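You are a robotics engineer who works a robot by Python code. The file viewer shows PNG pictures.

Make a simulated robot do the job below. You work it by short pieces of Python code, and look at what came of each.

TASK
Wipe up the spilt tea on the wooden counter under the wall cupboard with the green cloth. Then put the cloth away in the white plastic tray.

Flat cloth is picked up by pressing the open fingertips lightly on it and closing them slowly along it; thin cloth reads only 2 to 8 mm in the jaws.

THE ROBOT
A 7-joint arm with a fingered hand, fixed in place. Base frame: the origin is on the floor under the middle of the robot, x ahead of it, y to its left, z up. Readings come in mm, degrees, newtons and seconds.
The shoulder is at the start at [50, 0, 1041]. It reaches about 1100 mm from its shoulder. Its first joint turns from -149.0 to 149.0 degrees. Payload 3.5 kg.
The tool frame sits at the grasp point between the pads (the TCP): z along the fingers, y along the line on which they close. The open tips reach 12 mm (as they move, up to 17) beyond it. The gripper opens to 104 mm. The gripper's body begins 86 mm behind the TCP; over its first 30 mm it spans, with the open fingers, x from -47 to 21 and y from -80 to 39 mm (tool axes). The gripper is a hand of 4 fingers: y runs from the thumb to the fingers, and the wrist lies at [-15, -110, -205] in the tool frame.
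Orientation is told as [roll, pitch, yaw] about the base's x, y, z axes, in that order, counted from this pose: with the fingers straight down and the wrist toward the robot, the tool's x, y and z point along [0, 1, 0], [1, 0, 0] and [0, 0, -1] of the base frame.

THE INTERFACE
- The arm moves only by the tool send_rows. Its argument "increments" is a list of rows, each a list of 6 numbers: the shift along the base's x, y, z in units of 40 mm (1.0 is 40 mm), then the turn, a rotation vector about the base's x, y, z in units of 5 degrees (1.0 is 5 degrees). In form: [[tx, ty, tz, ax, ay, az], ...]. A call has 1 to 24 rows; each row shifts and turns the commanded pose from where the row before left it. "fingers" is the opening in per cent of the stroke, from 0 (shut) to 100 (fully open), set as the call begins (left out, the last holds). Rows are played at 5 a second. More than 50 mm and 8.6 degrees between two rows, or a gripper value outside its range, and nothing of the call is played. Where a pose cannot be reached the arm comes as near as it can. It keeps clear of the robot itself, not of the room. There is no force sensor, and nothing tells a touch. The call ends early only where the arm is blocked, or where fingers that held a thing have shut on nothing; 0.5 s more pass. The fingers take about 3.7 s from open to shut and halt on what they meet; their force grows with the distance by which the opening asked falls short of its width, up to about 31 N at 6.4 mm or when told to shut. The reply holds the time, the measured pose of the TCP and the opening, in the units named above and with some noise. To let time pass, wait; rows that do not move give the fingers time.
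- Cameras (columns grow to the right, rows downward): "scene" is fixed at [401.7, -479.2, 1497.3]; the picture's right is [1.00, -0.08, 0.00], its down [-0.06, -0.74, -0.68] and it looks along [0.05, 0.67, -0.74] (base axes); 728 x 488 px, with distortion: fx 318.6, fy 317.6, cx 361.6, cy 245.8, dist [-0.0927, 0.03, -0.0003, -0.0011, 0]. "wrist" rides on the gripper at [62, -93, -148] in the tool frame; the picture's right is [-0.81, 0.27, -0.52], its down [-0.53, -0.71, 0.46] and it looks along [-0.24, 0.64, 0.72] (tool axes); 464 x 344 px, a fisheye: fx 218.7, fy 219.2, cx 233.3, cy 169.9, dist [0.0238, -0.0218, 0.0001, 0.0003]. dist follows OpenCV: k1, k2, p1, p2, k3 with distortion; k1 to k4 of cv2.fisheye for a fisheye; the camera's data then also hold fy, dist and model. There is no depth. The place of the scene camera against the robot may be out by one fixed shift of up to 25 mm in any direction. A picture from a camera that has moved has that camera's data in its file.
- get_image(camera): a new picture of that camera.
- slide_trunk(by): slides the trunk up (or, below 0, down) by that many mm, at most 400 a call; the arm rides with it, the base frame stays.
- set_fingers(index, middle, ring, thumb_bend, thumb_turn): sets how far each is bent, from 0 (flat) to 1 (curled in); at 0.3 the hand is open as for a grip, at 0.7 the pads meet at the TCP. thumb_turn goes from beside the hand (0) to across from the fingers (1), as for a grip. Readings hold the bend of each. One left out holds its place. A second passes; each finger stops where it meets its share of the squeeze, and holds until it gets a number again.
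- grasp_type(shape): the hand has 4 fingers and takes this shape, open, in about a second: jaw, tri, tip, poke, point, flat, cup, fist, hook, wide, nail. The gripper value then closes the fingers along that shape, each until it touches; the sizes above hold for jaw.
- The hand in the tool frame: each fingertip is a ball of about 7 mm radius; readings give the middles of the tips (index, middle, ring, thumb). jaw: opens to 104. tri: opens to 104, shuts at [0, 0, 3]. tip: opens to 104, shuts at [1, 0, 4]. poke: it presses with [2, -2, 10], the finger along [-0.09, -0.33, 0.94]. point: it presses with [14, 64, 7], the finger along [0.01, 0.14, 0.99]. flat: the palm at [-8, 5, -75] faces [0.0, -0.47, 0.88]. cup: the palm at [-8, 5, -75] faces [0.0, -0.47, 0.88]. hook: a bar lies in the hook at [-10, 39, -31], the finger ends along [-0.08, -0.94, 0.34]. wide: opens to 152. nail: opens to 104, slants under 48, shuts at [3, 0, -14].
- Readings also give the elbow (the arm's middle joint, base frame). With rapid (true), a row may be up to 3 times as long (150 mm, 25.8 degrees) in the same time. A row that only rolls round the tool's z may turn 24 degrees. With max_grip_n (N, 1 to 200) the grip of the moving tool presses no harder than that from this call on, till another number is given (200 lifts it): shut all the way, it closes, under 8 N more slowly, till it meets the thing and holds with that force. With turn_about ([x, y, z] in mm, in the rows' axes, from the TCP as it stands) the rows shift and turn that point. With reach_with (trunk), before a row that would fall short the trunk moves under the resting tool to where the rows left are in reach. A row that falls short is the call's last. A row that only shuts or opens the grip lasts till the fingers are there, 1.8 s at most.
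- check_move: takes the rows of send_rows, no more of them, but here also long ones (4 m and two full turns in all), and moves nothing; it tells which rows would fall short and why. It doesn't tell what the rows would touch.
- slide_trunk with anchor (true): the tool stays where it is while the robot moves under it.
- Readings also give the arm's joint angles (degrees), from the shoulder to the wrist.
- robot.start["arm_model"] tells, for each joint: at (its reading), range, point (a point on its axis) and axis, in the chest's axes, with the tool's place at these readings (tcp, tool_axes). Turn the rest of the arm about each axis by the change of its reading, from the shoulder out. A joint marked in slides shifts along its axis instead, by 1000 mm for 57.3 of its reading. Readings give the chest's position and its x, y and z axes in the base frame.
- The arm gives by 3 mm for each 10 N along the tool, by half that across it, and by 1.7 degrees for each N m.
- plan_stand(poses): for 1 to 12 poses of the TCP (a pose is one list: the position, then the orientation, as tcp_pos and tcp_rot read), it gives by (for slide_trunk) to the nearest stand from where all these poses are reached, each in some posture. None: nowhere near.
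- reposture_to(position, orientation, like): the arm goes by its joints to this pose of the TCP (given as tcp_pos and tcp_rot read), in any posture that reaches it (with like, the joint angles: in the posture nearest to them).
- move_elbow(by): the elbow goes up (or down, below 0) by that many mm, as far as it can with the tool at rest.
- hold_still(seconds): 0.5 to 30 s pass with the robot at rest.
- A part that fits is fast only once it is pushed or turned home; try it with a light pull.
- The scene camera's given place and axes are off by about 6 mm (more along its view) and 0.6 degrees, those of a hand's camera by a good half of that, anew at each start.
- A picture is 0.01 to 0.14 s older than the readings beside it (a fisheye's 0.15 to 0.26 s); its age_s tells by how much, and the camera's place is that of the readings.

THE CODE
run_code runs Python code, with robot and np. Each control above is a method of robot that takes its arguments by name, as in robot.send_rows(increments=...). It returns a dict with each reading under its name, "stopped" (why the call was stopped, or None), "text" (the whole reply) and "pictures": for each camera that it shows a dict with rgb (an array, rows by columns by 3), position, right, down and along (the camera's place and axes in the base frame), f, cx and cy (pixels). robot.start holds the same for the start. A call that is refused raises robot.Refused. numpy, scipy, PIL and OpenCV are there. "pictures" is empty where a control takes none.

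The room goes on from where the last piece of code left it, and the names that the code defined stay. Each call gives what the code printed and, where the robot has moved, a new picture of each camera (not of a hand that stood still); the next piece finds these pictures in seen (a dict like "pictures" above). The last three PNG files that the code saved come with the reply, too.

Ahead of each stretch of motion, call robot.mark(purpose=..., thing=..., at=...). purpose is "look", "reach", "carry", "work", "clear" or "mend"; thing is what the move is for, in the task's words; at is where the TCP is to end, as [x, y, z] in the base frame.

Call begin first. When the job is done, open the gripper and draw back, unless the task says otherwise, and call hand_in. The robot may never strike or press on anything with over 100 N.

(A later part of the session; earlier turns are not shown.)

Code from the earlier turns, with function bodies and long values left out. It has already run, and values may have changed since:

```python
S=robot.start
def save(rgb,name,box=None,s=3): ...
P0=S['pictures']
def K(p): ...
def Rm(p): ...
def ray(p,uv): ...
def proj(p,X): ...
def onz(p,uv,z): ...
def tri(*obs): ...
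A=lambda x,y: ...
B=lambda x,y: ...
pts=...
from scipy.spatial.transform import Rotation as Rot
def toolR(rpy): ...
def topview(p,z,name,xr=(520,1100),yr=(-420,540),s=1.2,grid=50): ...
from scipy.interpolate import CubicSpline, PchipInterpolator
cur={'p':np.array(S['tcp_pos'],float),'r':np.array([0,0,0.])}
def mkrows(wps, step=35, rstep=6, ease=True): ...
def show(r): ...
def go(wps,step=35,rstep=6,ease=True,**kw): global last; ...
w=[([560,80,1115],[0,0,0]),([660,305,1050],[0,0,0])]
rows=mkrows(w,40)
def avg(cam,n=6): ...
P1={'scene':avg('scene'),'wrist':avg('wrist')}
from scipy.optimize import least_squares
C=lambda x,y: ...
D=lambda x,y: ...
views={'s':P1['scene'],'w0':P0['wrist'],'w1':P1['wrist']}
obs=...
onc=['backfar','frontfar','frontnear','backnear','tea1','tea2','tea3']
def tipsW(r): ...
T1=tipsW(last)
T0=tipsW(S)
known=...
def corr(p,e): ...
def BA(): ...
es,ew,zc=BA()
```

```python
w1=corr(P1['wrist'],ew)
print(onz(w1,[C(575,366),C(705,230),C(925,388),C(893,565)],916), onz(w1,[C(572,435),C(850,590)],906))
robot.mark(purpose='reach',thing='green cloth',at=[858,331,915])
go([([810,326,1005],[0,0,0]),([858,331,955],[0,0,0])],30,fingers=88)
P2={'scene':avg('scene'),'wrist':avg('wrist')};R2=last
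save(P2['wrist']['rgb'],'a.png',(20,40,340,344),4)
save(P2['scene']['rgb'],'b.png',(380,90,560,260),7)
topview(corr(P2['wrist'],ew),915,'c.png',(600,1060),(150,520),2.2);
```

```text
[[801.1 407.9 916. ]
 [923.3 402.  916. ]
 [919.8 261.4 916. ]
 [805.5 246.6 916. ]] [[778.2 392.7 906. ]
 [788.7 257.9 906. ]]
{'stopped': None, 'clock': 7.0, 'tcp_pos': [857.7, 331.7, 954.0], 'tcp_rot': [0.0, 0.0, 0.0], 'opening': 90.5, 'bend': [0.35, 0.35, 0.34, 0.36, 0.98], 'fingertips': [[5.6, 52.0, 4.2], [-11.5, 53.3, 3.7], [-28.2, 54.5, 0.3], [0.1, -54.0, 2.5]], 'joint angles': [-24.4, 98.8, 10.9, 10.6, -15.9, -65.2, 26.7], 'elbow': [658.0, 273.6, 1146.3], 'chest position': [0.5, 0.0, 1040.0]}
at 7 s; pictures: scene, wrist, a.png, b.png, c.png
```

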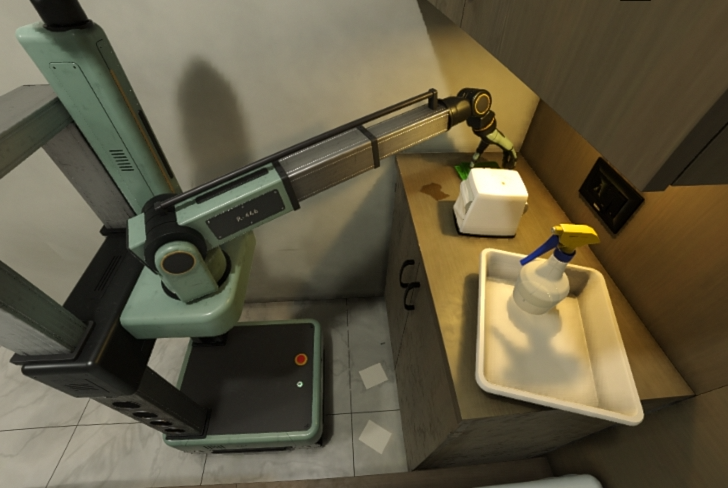

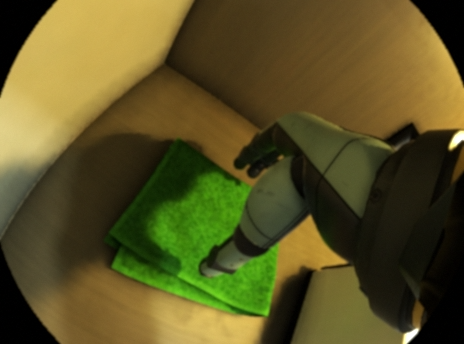

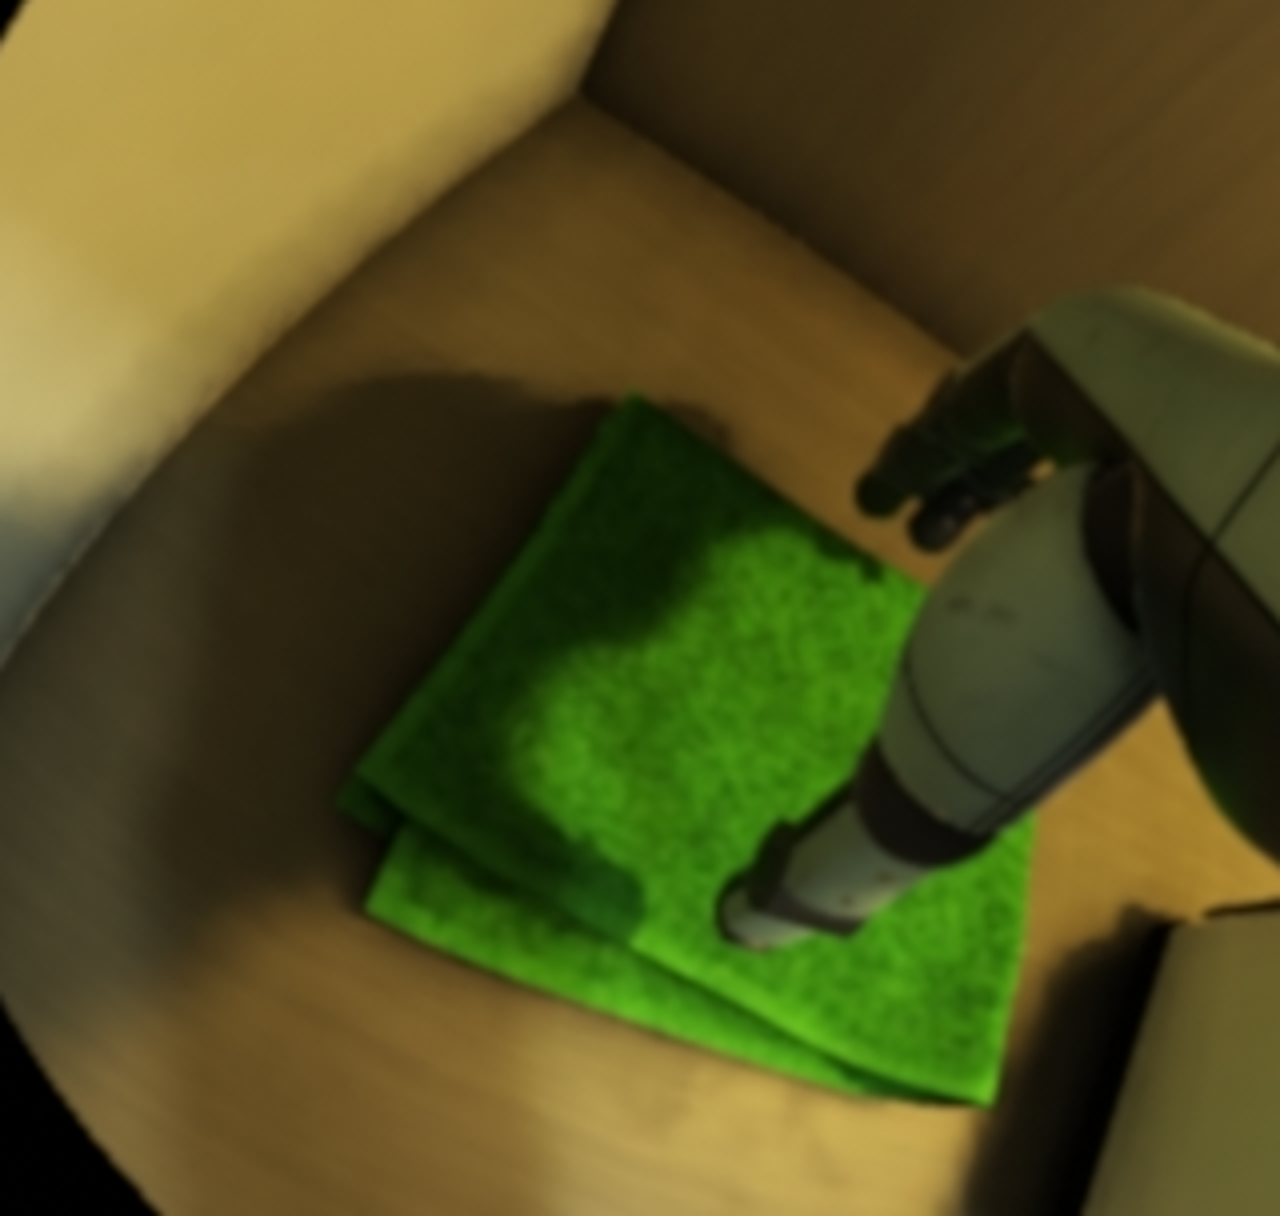

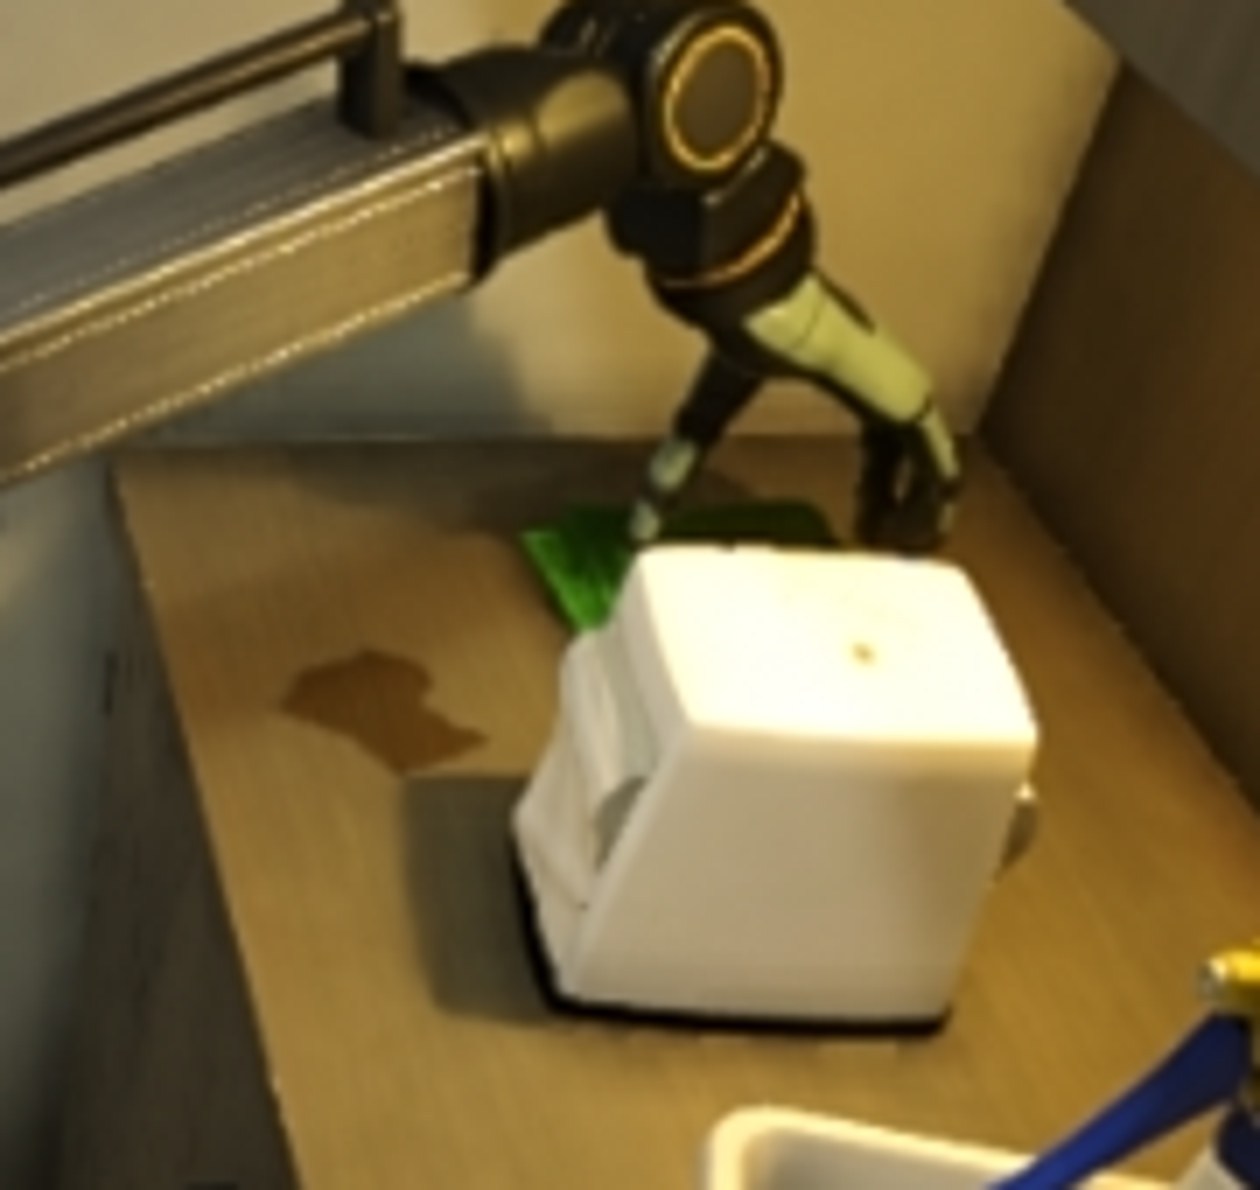

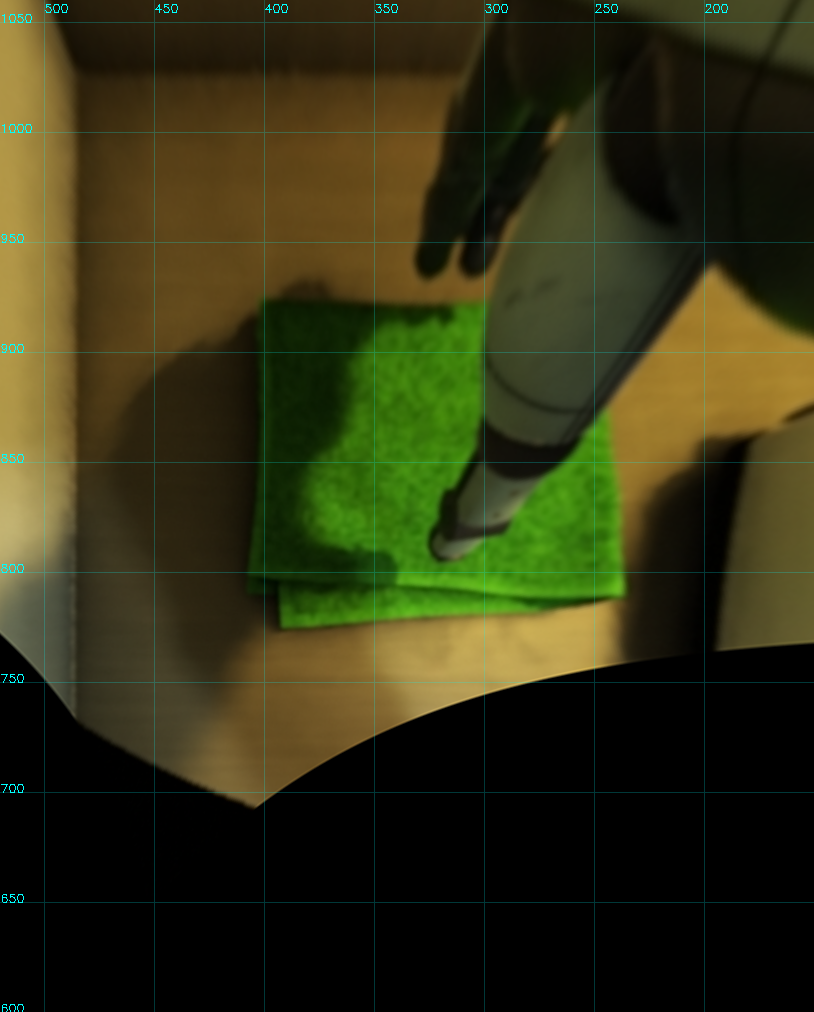

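```python
views['w2']=P2['wrist']
obs['backfar']['w2']=C(578,93);obs['cl1']['w2']=C(364,911);obs['cl2']['w2']=C(355,773);obs['cl3']['w2']=C(632,393)
obs['cl4']={'w1':C(895,565),'w2':C(994,1103)}
obs['cl5']={'w1':C(558,392),'w2':C(335,803)}
es,ew,zc=BA()
print(onz(corr(P2['wrist'],ew),[C(1170,925),C(1085,1210)],905))
print(onz(corr(P1['scene'],es),[D(510,835),D(405,775)],900))
```

```text
[5.61, -1.65, 10.35, 0.04, -0.24, -0.61, 4.2, 3.73, 0.93, -0.06, -0.56, -0.08, 900.84] sd z 1.6870772512776886 rms 0.5959498873317144
backfar [1048.8  492.5  900.7]
frontfar [595.5 493.8 900.9]
frontnear [ 591.4 -347.   900.9]
backnear [1042.5 -348.8  900.8]
tea1 [725.2 259.1 900.6]
tea2 [639.3 279.9 901.3]
tea3 [686.2 322.7 900.7]
cl1 [775.  392.3 910. ]
cl2 [798.2 406.9 917.8]
cl3 [918.4 401.3 920.4]
fl1 [504.8  63.7  -0. ]
fl2 [ 489.2 -193.7   -0.2]
dot [ 788.5  115.4 1047.7]
dispfn [706.7  88.8 906. ]
s1 [1041.7  149.6 1095.1]
s2 [1038.9  148.4  988.9]
s3 [1037.   -14.6  989.1]
s4 [1046.1  -11.1 1091.5]
nozzle [ 763.5 -117.9 1121.5]
trig [ 740.8 -117.2 1032.5]
dispbot [852.2  71.3 902.4]
cl4 [787.3 254.9 937.8]
cl5 [792.  408.5 906.2]
[[865.  169.9 905. ]
 [766.3 183.6 905. ]]
[[716.8 194.6 900. ]
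 [682.5 234.9 900. ]]
at 7 s; pictures: none, as the robot has not moved
```

```python
robot.mark(purpose='reach',thing='green cloth',at=[851,333,919])
go([([852,333,933],[0,0,0]),([851,333,919],[0,0,0])],8)
def look(n=4,box=(60,80,360,344)):
    P={'scene':avg('scene',n),'wrist':avg('wrist',n)}
    save(P['wrist']['rgb'],'a.png',box,4); save(P['scene']['rgb'],'b.png',(380,110,560,260),6); return P
P3=look()
```

```text
{'stopped': None, 'clock': 8.5, 'tcp_pos': [850.7, 333.1, 920.7], 'tcp_rot': [0.0, -0.3, -0.1], 'opening': 90.5, 'bend': [0.35, 0.35, 0.34, 0.36, 0.98], 'fingertips': [[5.9, 53.2, 4.0], [-11.5, 53.3, 3.7], [-28.2, 54.5, 0.3], [0.1, -54.0, 2.5]], 'joint angles': [-24.7, 96.4, 10.6, 10.3, -16.5, -62.7, 27.9], 'elbow': [649.6, 272.4, 1115.7], 'chest position': [0.0, -0.1, 1040.2]}
at 8 s; pictures: scene, wrist, a.png, b.png
```

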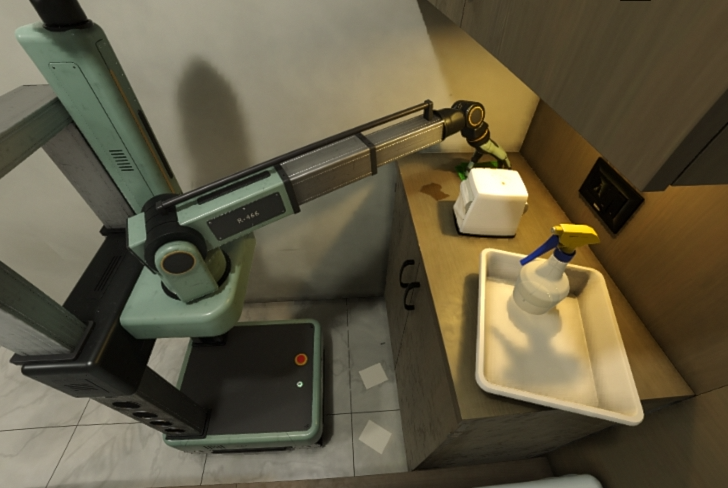

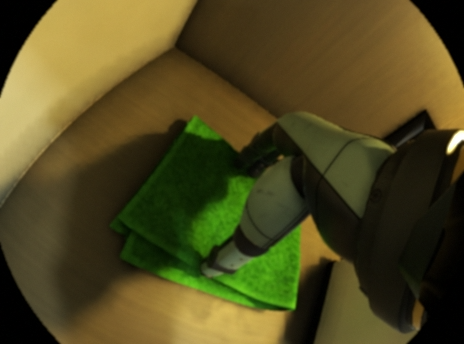

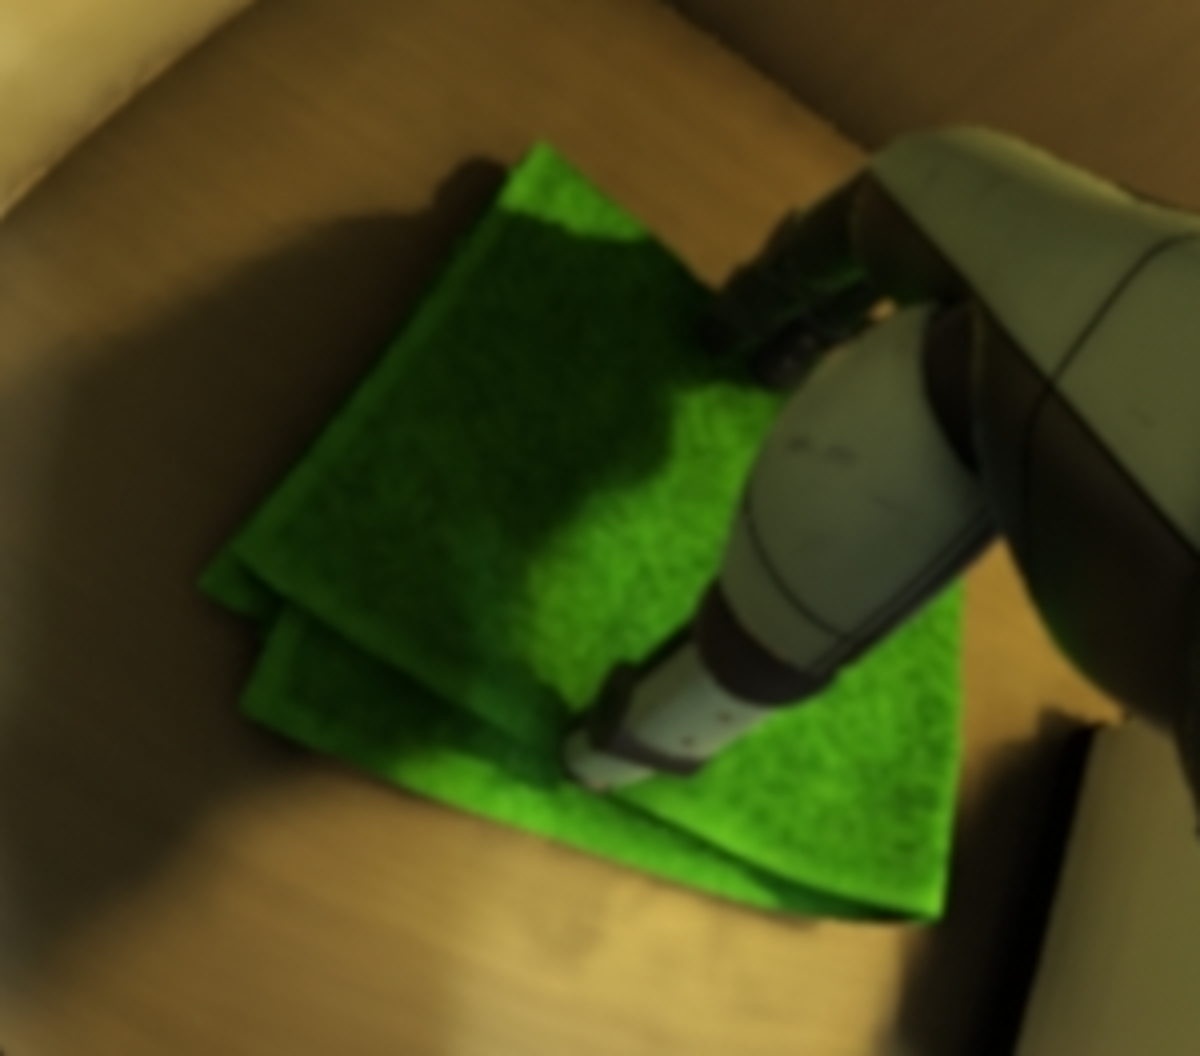

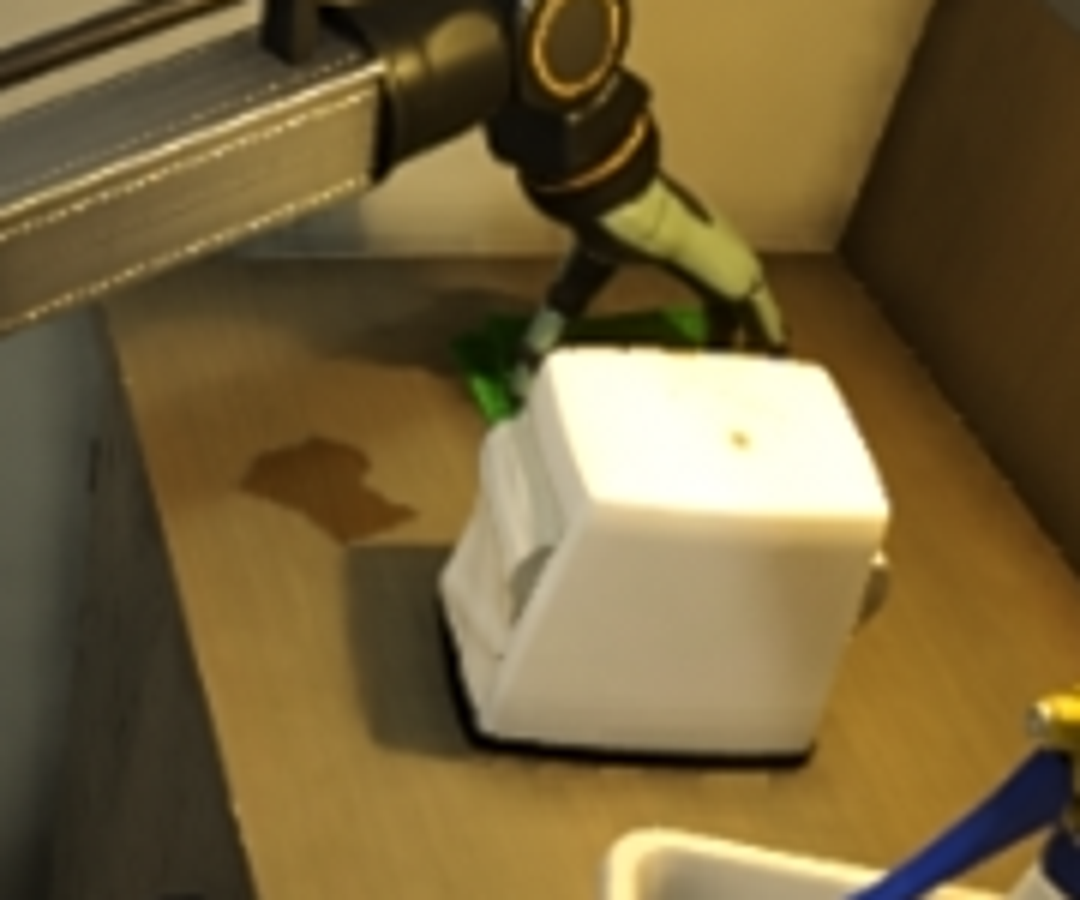

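```python
robot.mark(purpose='reach',thing='green cloth',at=[851,333,918])
rows=np.zeros((8,6));rows[0,2]=-1/40
last=robot.send_rows(increments=rows.tolist(),fingers=50);cur['p'][2]-=1;show(last)
P4=look()
```

```text
{'stopped': None, 'clock': 10.6, 'tcp_pos': [852.3, 333.1, 919.4], 'tcp_rot': [0.0, -0.3, -0.1], 'opening': 32.5, 'bend': [0.59, 0.59, 0.61, 0.57, 1.0], 'fingertips': [[6.2, 21.1, 4.4], [-11.5, 22.0, 2.9], [-26.7, 18.8, 1.7], [0.8, -22.5, 2.0]], 'joint angles': [-24.7, 96.3, 10.6, 10.3, -16.6, -62.6, 27.9], 'elbow': [649.6, 277.4, 1116.9], 'chest position': [0.2, -0.2, 1040.1]}
at 11 s; pictures: scene, wrist, a.png, b.png
```

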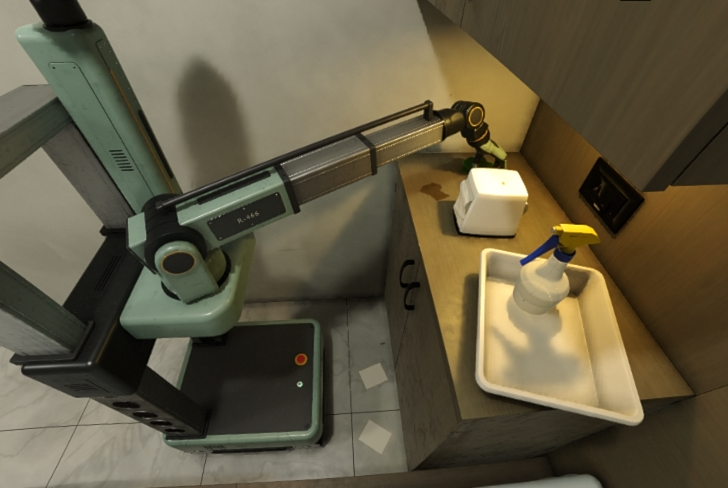

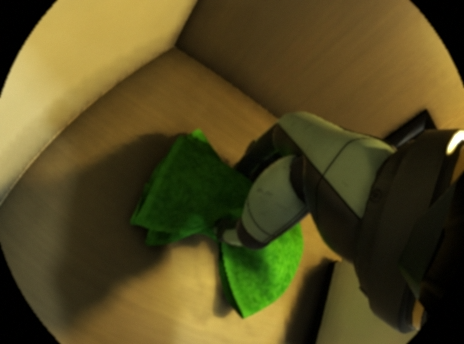

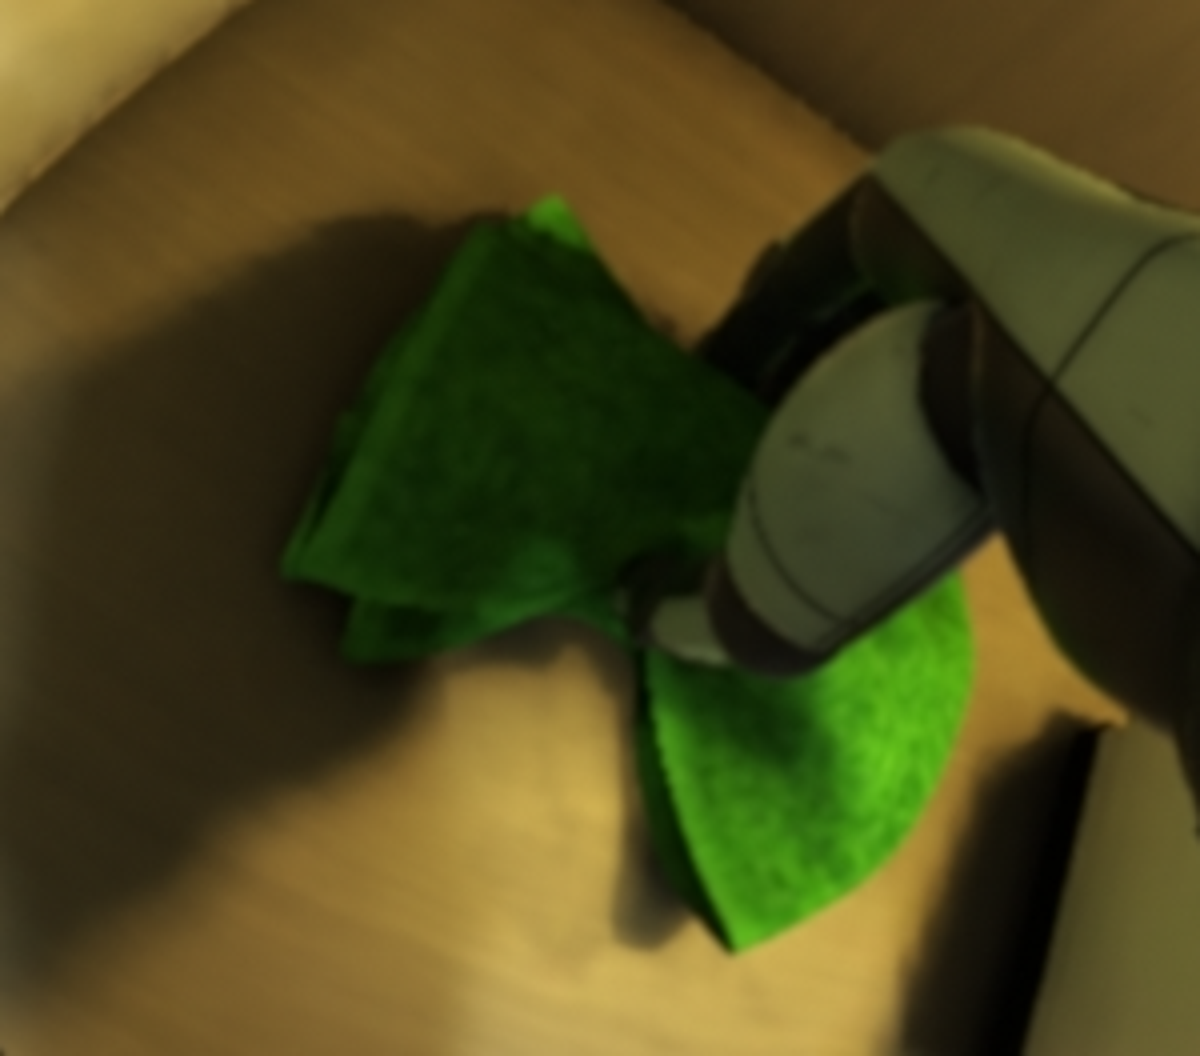

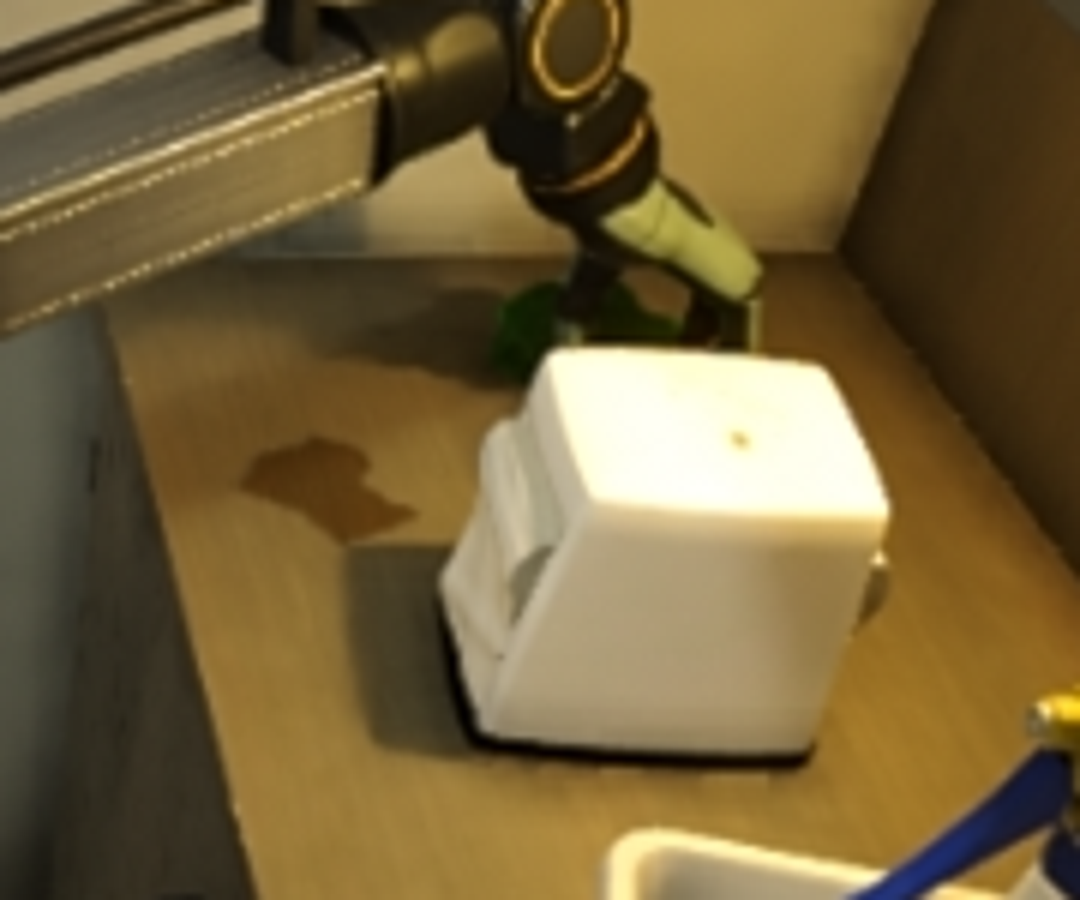

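```python
last=robot.send_rows(increments=np.zeros((3,6)).tolist(),fingers=0);show(last);print(last['text'])
P5=look()
topview(corr(P5['wrist'],ew),908,'c.png',(700,1000),(170,470),3);
```

```text
{'stopped': None, 'clock': 12.0, 'tcp_pos': [852.5, 331.9, 919.5], 'tcp_rot': [-0.1, -0.3, -0.2], 'opening': 17.3, 'bend': [0.63, 0.63, 0.65, 0.62, 1.0], 'fingertips': [[10.8, 16.3, 3.6], [-10.2, 17.5, 4.2], [-28.9, 13.0, 1.1], [3.7, -15.4, 1.8]], 'joint angles': [-24.7, 96.4, 10.6, 10.3, -16.7, -62.7, 28.0], 'elbow': [651.8, 274.6, 1115.4], 'chest position': [0.0, -0.5, 1040.1]}
clock: 12.0
tcp_pos: [852.5, 331.9, 919.5]
tcp_rot: [-0.1, -0.3, -0.2]
opening: 17.3
shape: jaw
bend: [0.63, 0.63, 0.65, 0.62, 1.0]
fingertips: [[10.8, 16.3, 3.6], [-10.2, 17.5, 4.2], [-28.9, 13.0, 1.1], [3.7, -15.4, 1.8]]
joint angles: [-24.7, 96.4, 10.6, 10.3, -16.7, -62.7, 28.0]
elbow: [651.8, 274.6, 1115.4]
joints allow a turn about the tool's z of: [70.0, -100.0]
trunk travel left (down, up): [-526.0, 184.0]
chest position: [0.0, -0.5, 1040.1]
chest axes: [[1.0, -0.0001, 0.0006], [0.0001, 1.0, -0.0004], [-0.0006, 0.0004, 1.0]]
at 13 s; pictures: scene, wrist, a.png, b.png, c.png
```

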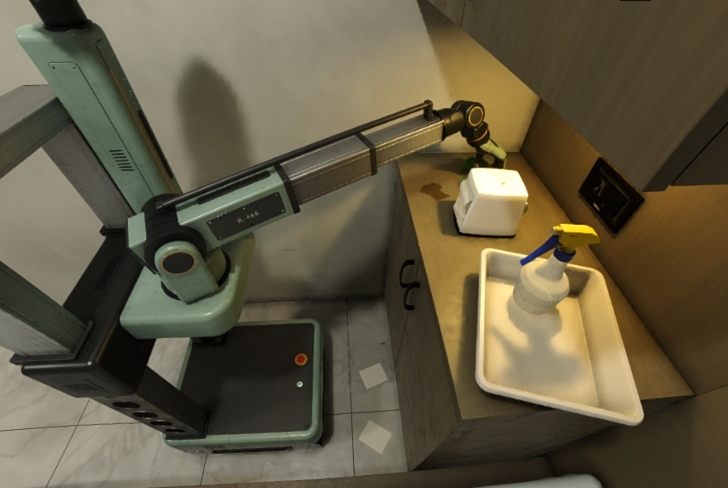

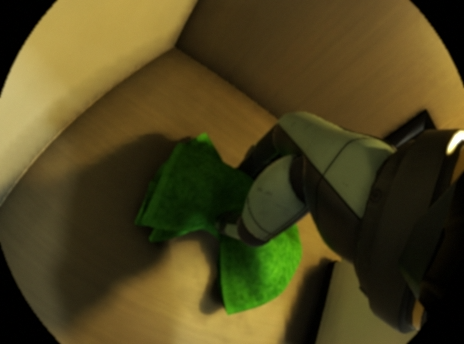

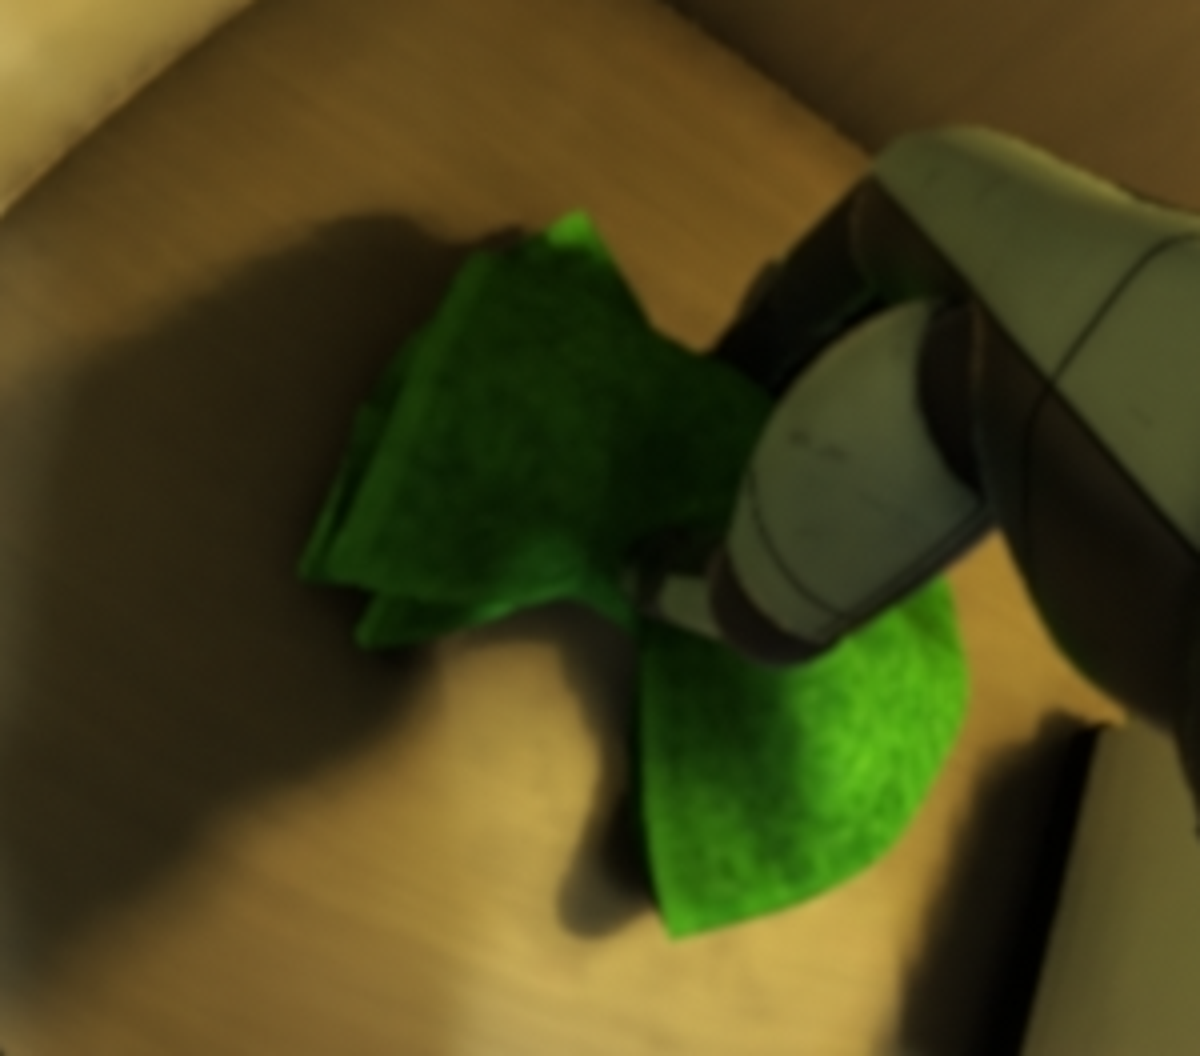

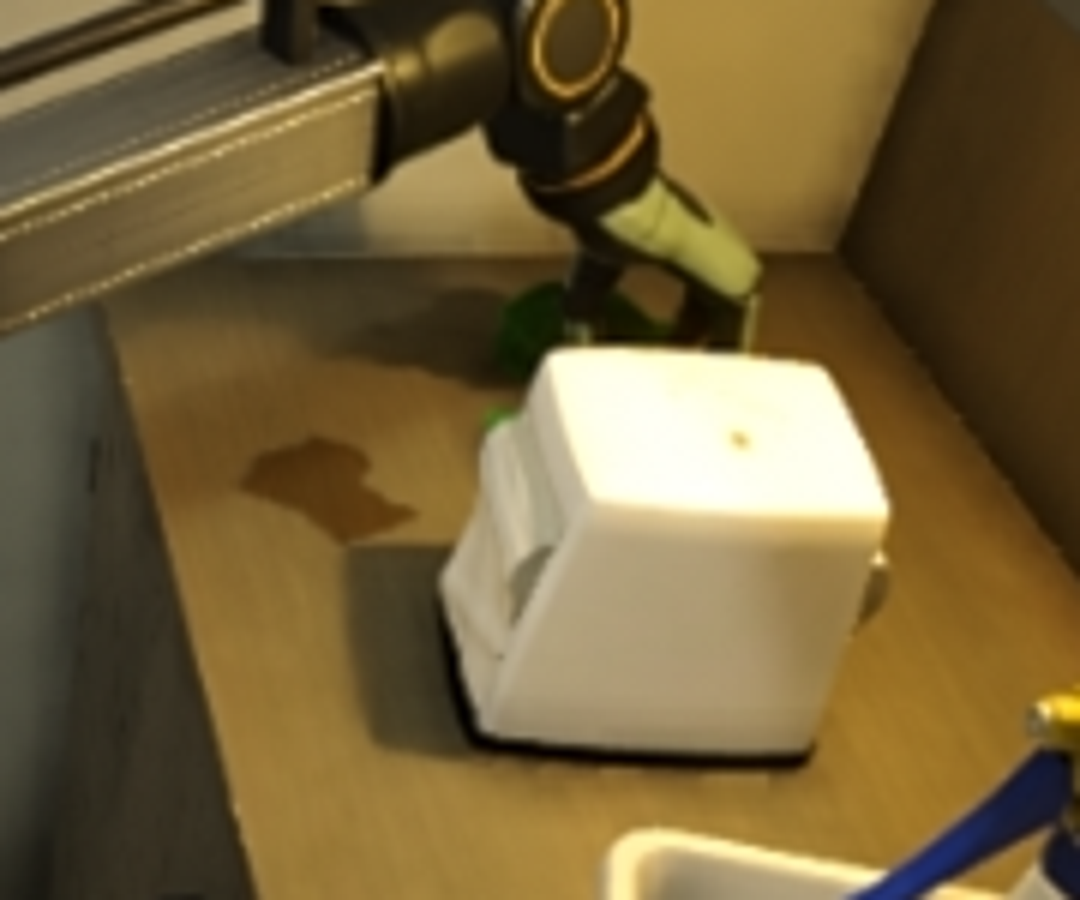

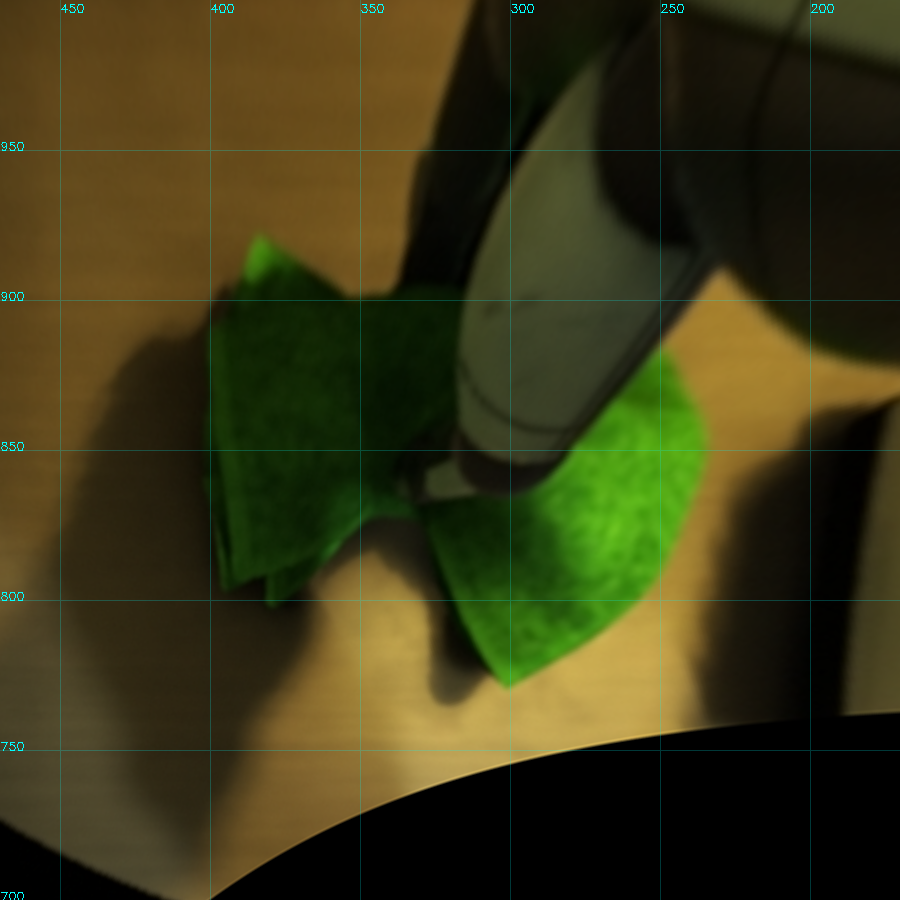

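```python
robot.mark(purpose='carry',thing='green cloth',at=[752,292,918])
go([([846,331,934],[0,0,0]),([800,310,944],[0,0,0]),([760,294,932],[0,0,0]),([752,292,918],[0,0,0])],16)
P6=look()
topview(corr(P6['scene'],es),901,'c.png',(570,870),(170,470),3);
```

```text
{'stopped': None, 'clock': 15.0, 'tcp_pos': [753.4, 292.7, 922.0], 'tcp_rot': [0.0, -0.3, -0.2], 'opening': 13.0, 'bend': [0.63, 0.64, 0.67, 0.63, 0.99], 'fingertips': [[10.1, 15.2, 3.5], [-11.3, 13.3, 4.0], [-27.8, 10.2, 1.2], [4.1, -16.5, 2.9]], 'joint angles': [-25.0, 97.5, 7.6, 7.3, -16.6, -63.9, 27.9], 'elbow': [553.9, 235.4, 1117.8], 'chest position': [-0.1, -0.2, 1040.3]}
at 15 s; pictures: scene, wrist, a.png, b.png, c.png
```

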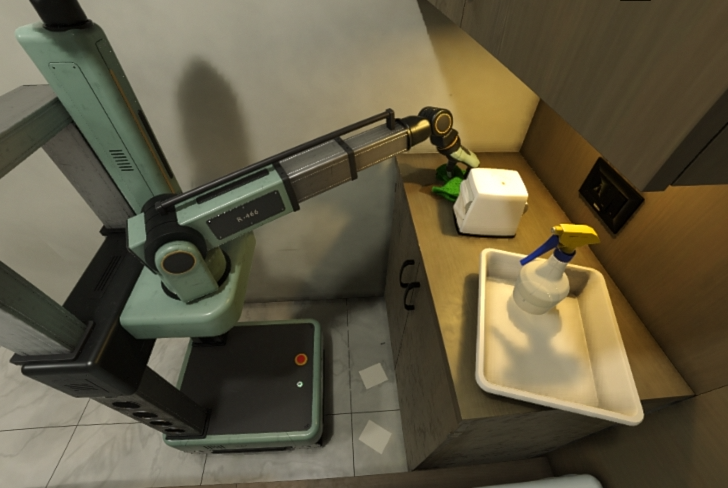

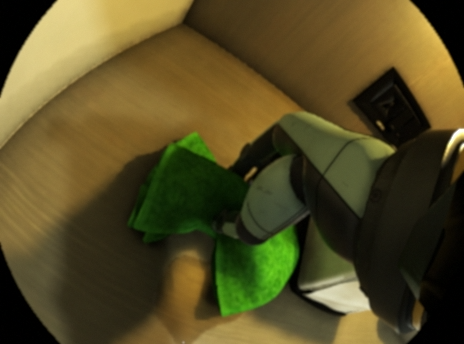

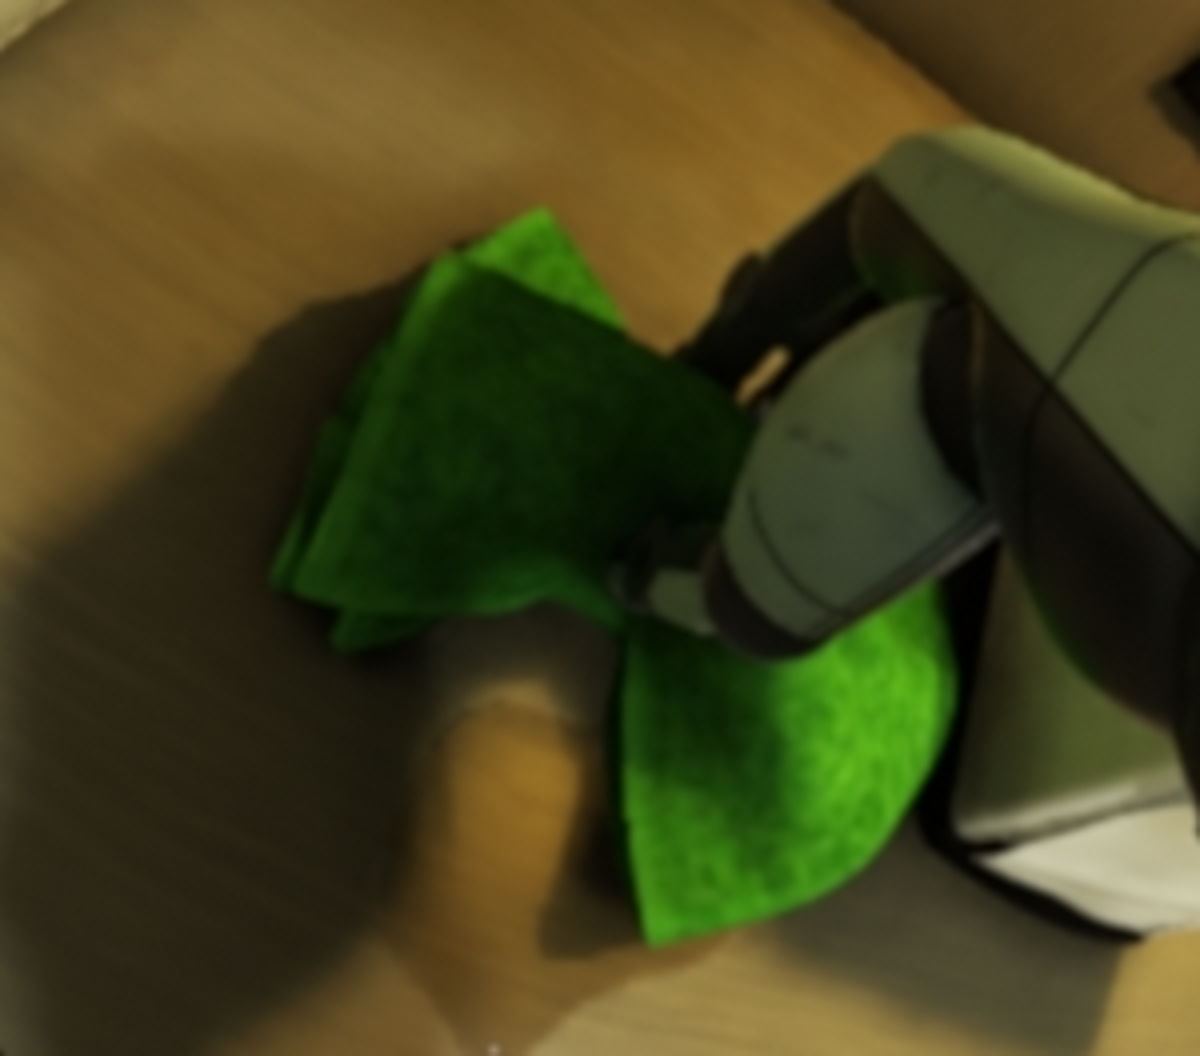

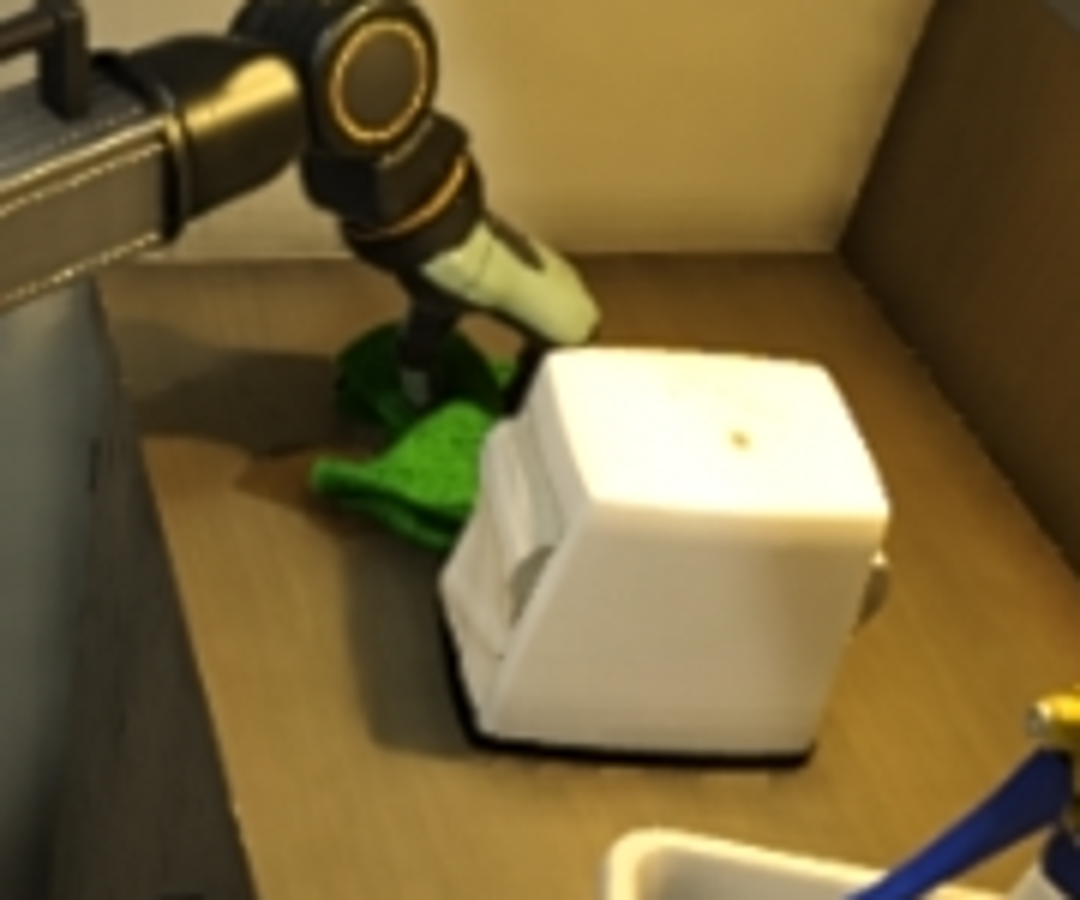

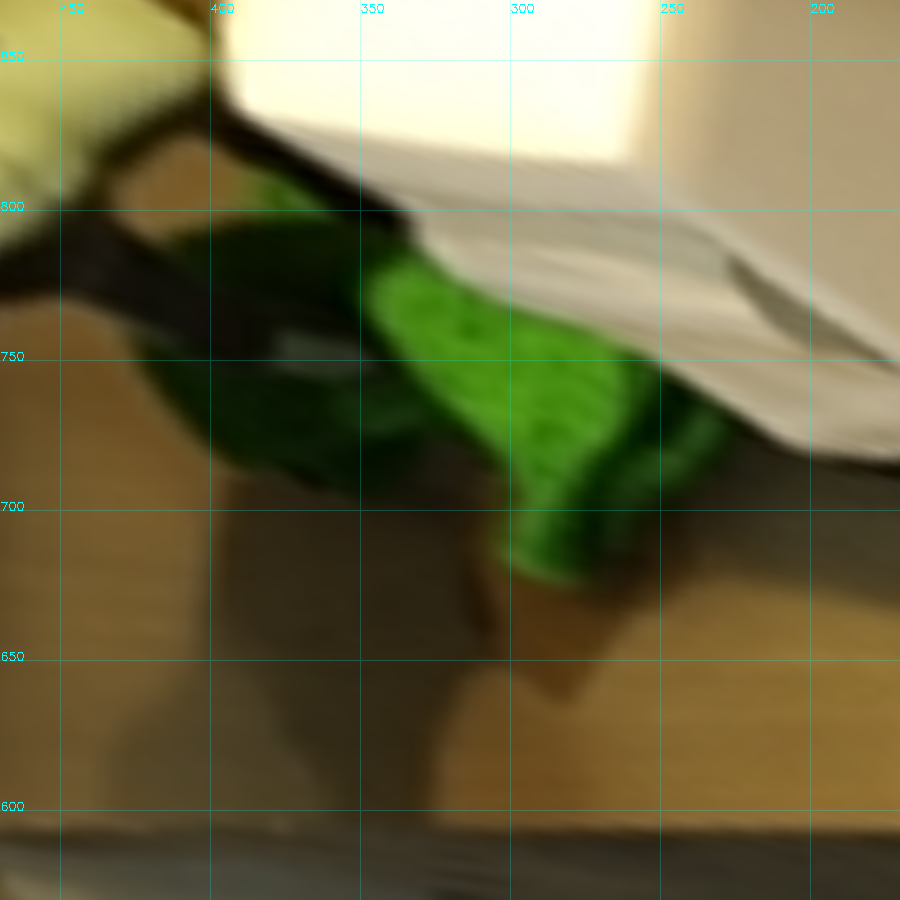

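```python
Z=[0,0,0]
robot.mark(purpose='work',thing='spilt tea',at=[640,282,919])
go([([705,289,919],Z),([640,282,919],Z)],12)
P7=look()
topview(corr(P7['wrist'],ew),901,'c.png',(570,870),(170,470),3);
```

```text
{'stopped': None, 'clock': 17.7, 'tcp_pos': [642.7, 280.3, 922.1], 'tcp_rot': [0.0, -0.4, -0.1], 'opening': 12.6, 'bend': [0.63, 0.64, 0.67, 0.63, 0.99], 'fingertips': [[10.1, 15.2, 3.5], [-11.3, 13.3, 4.0], [-27.8, 10.2, 1.2], [4.1, -16.5, 2.9]], 'joint angles': [-29.0, 98.9, 4.6, 4.4, -18.7, -66.3, 31.6], 'elbow': [447.4, 218.8, 1107.3], 'chest position': [0.0, -0.2, 1040.1]}
at 18 s; pictures: scene, wrist, a.png, b.png, c.png
```

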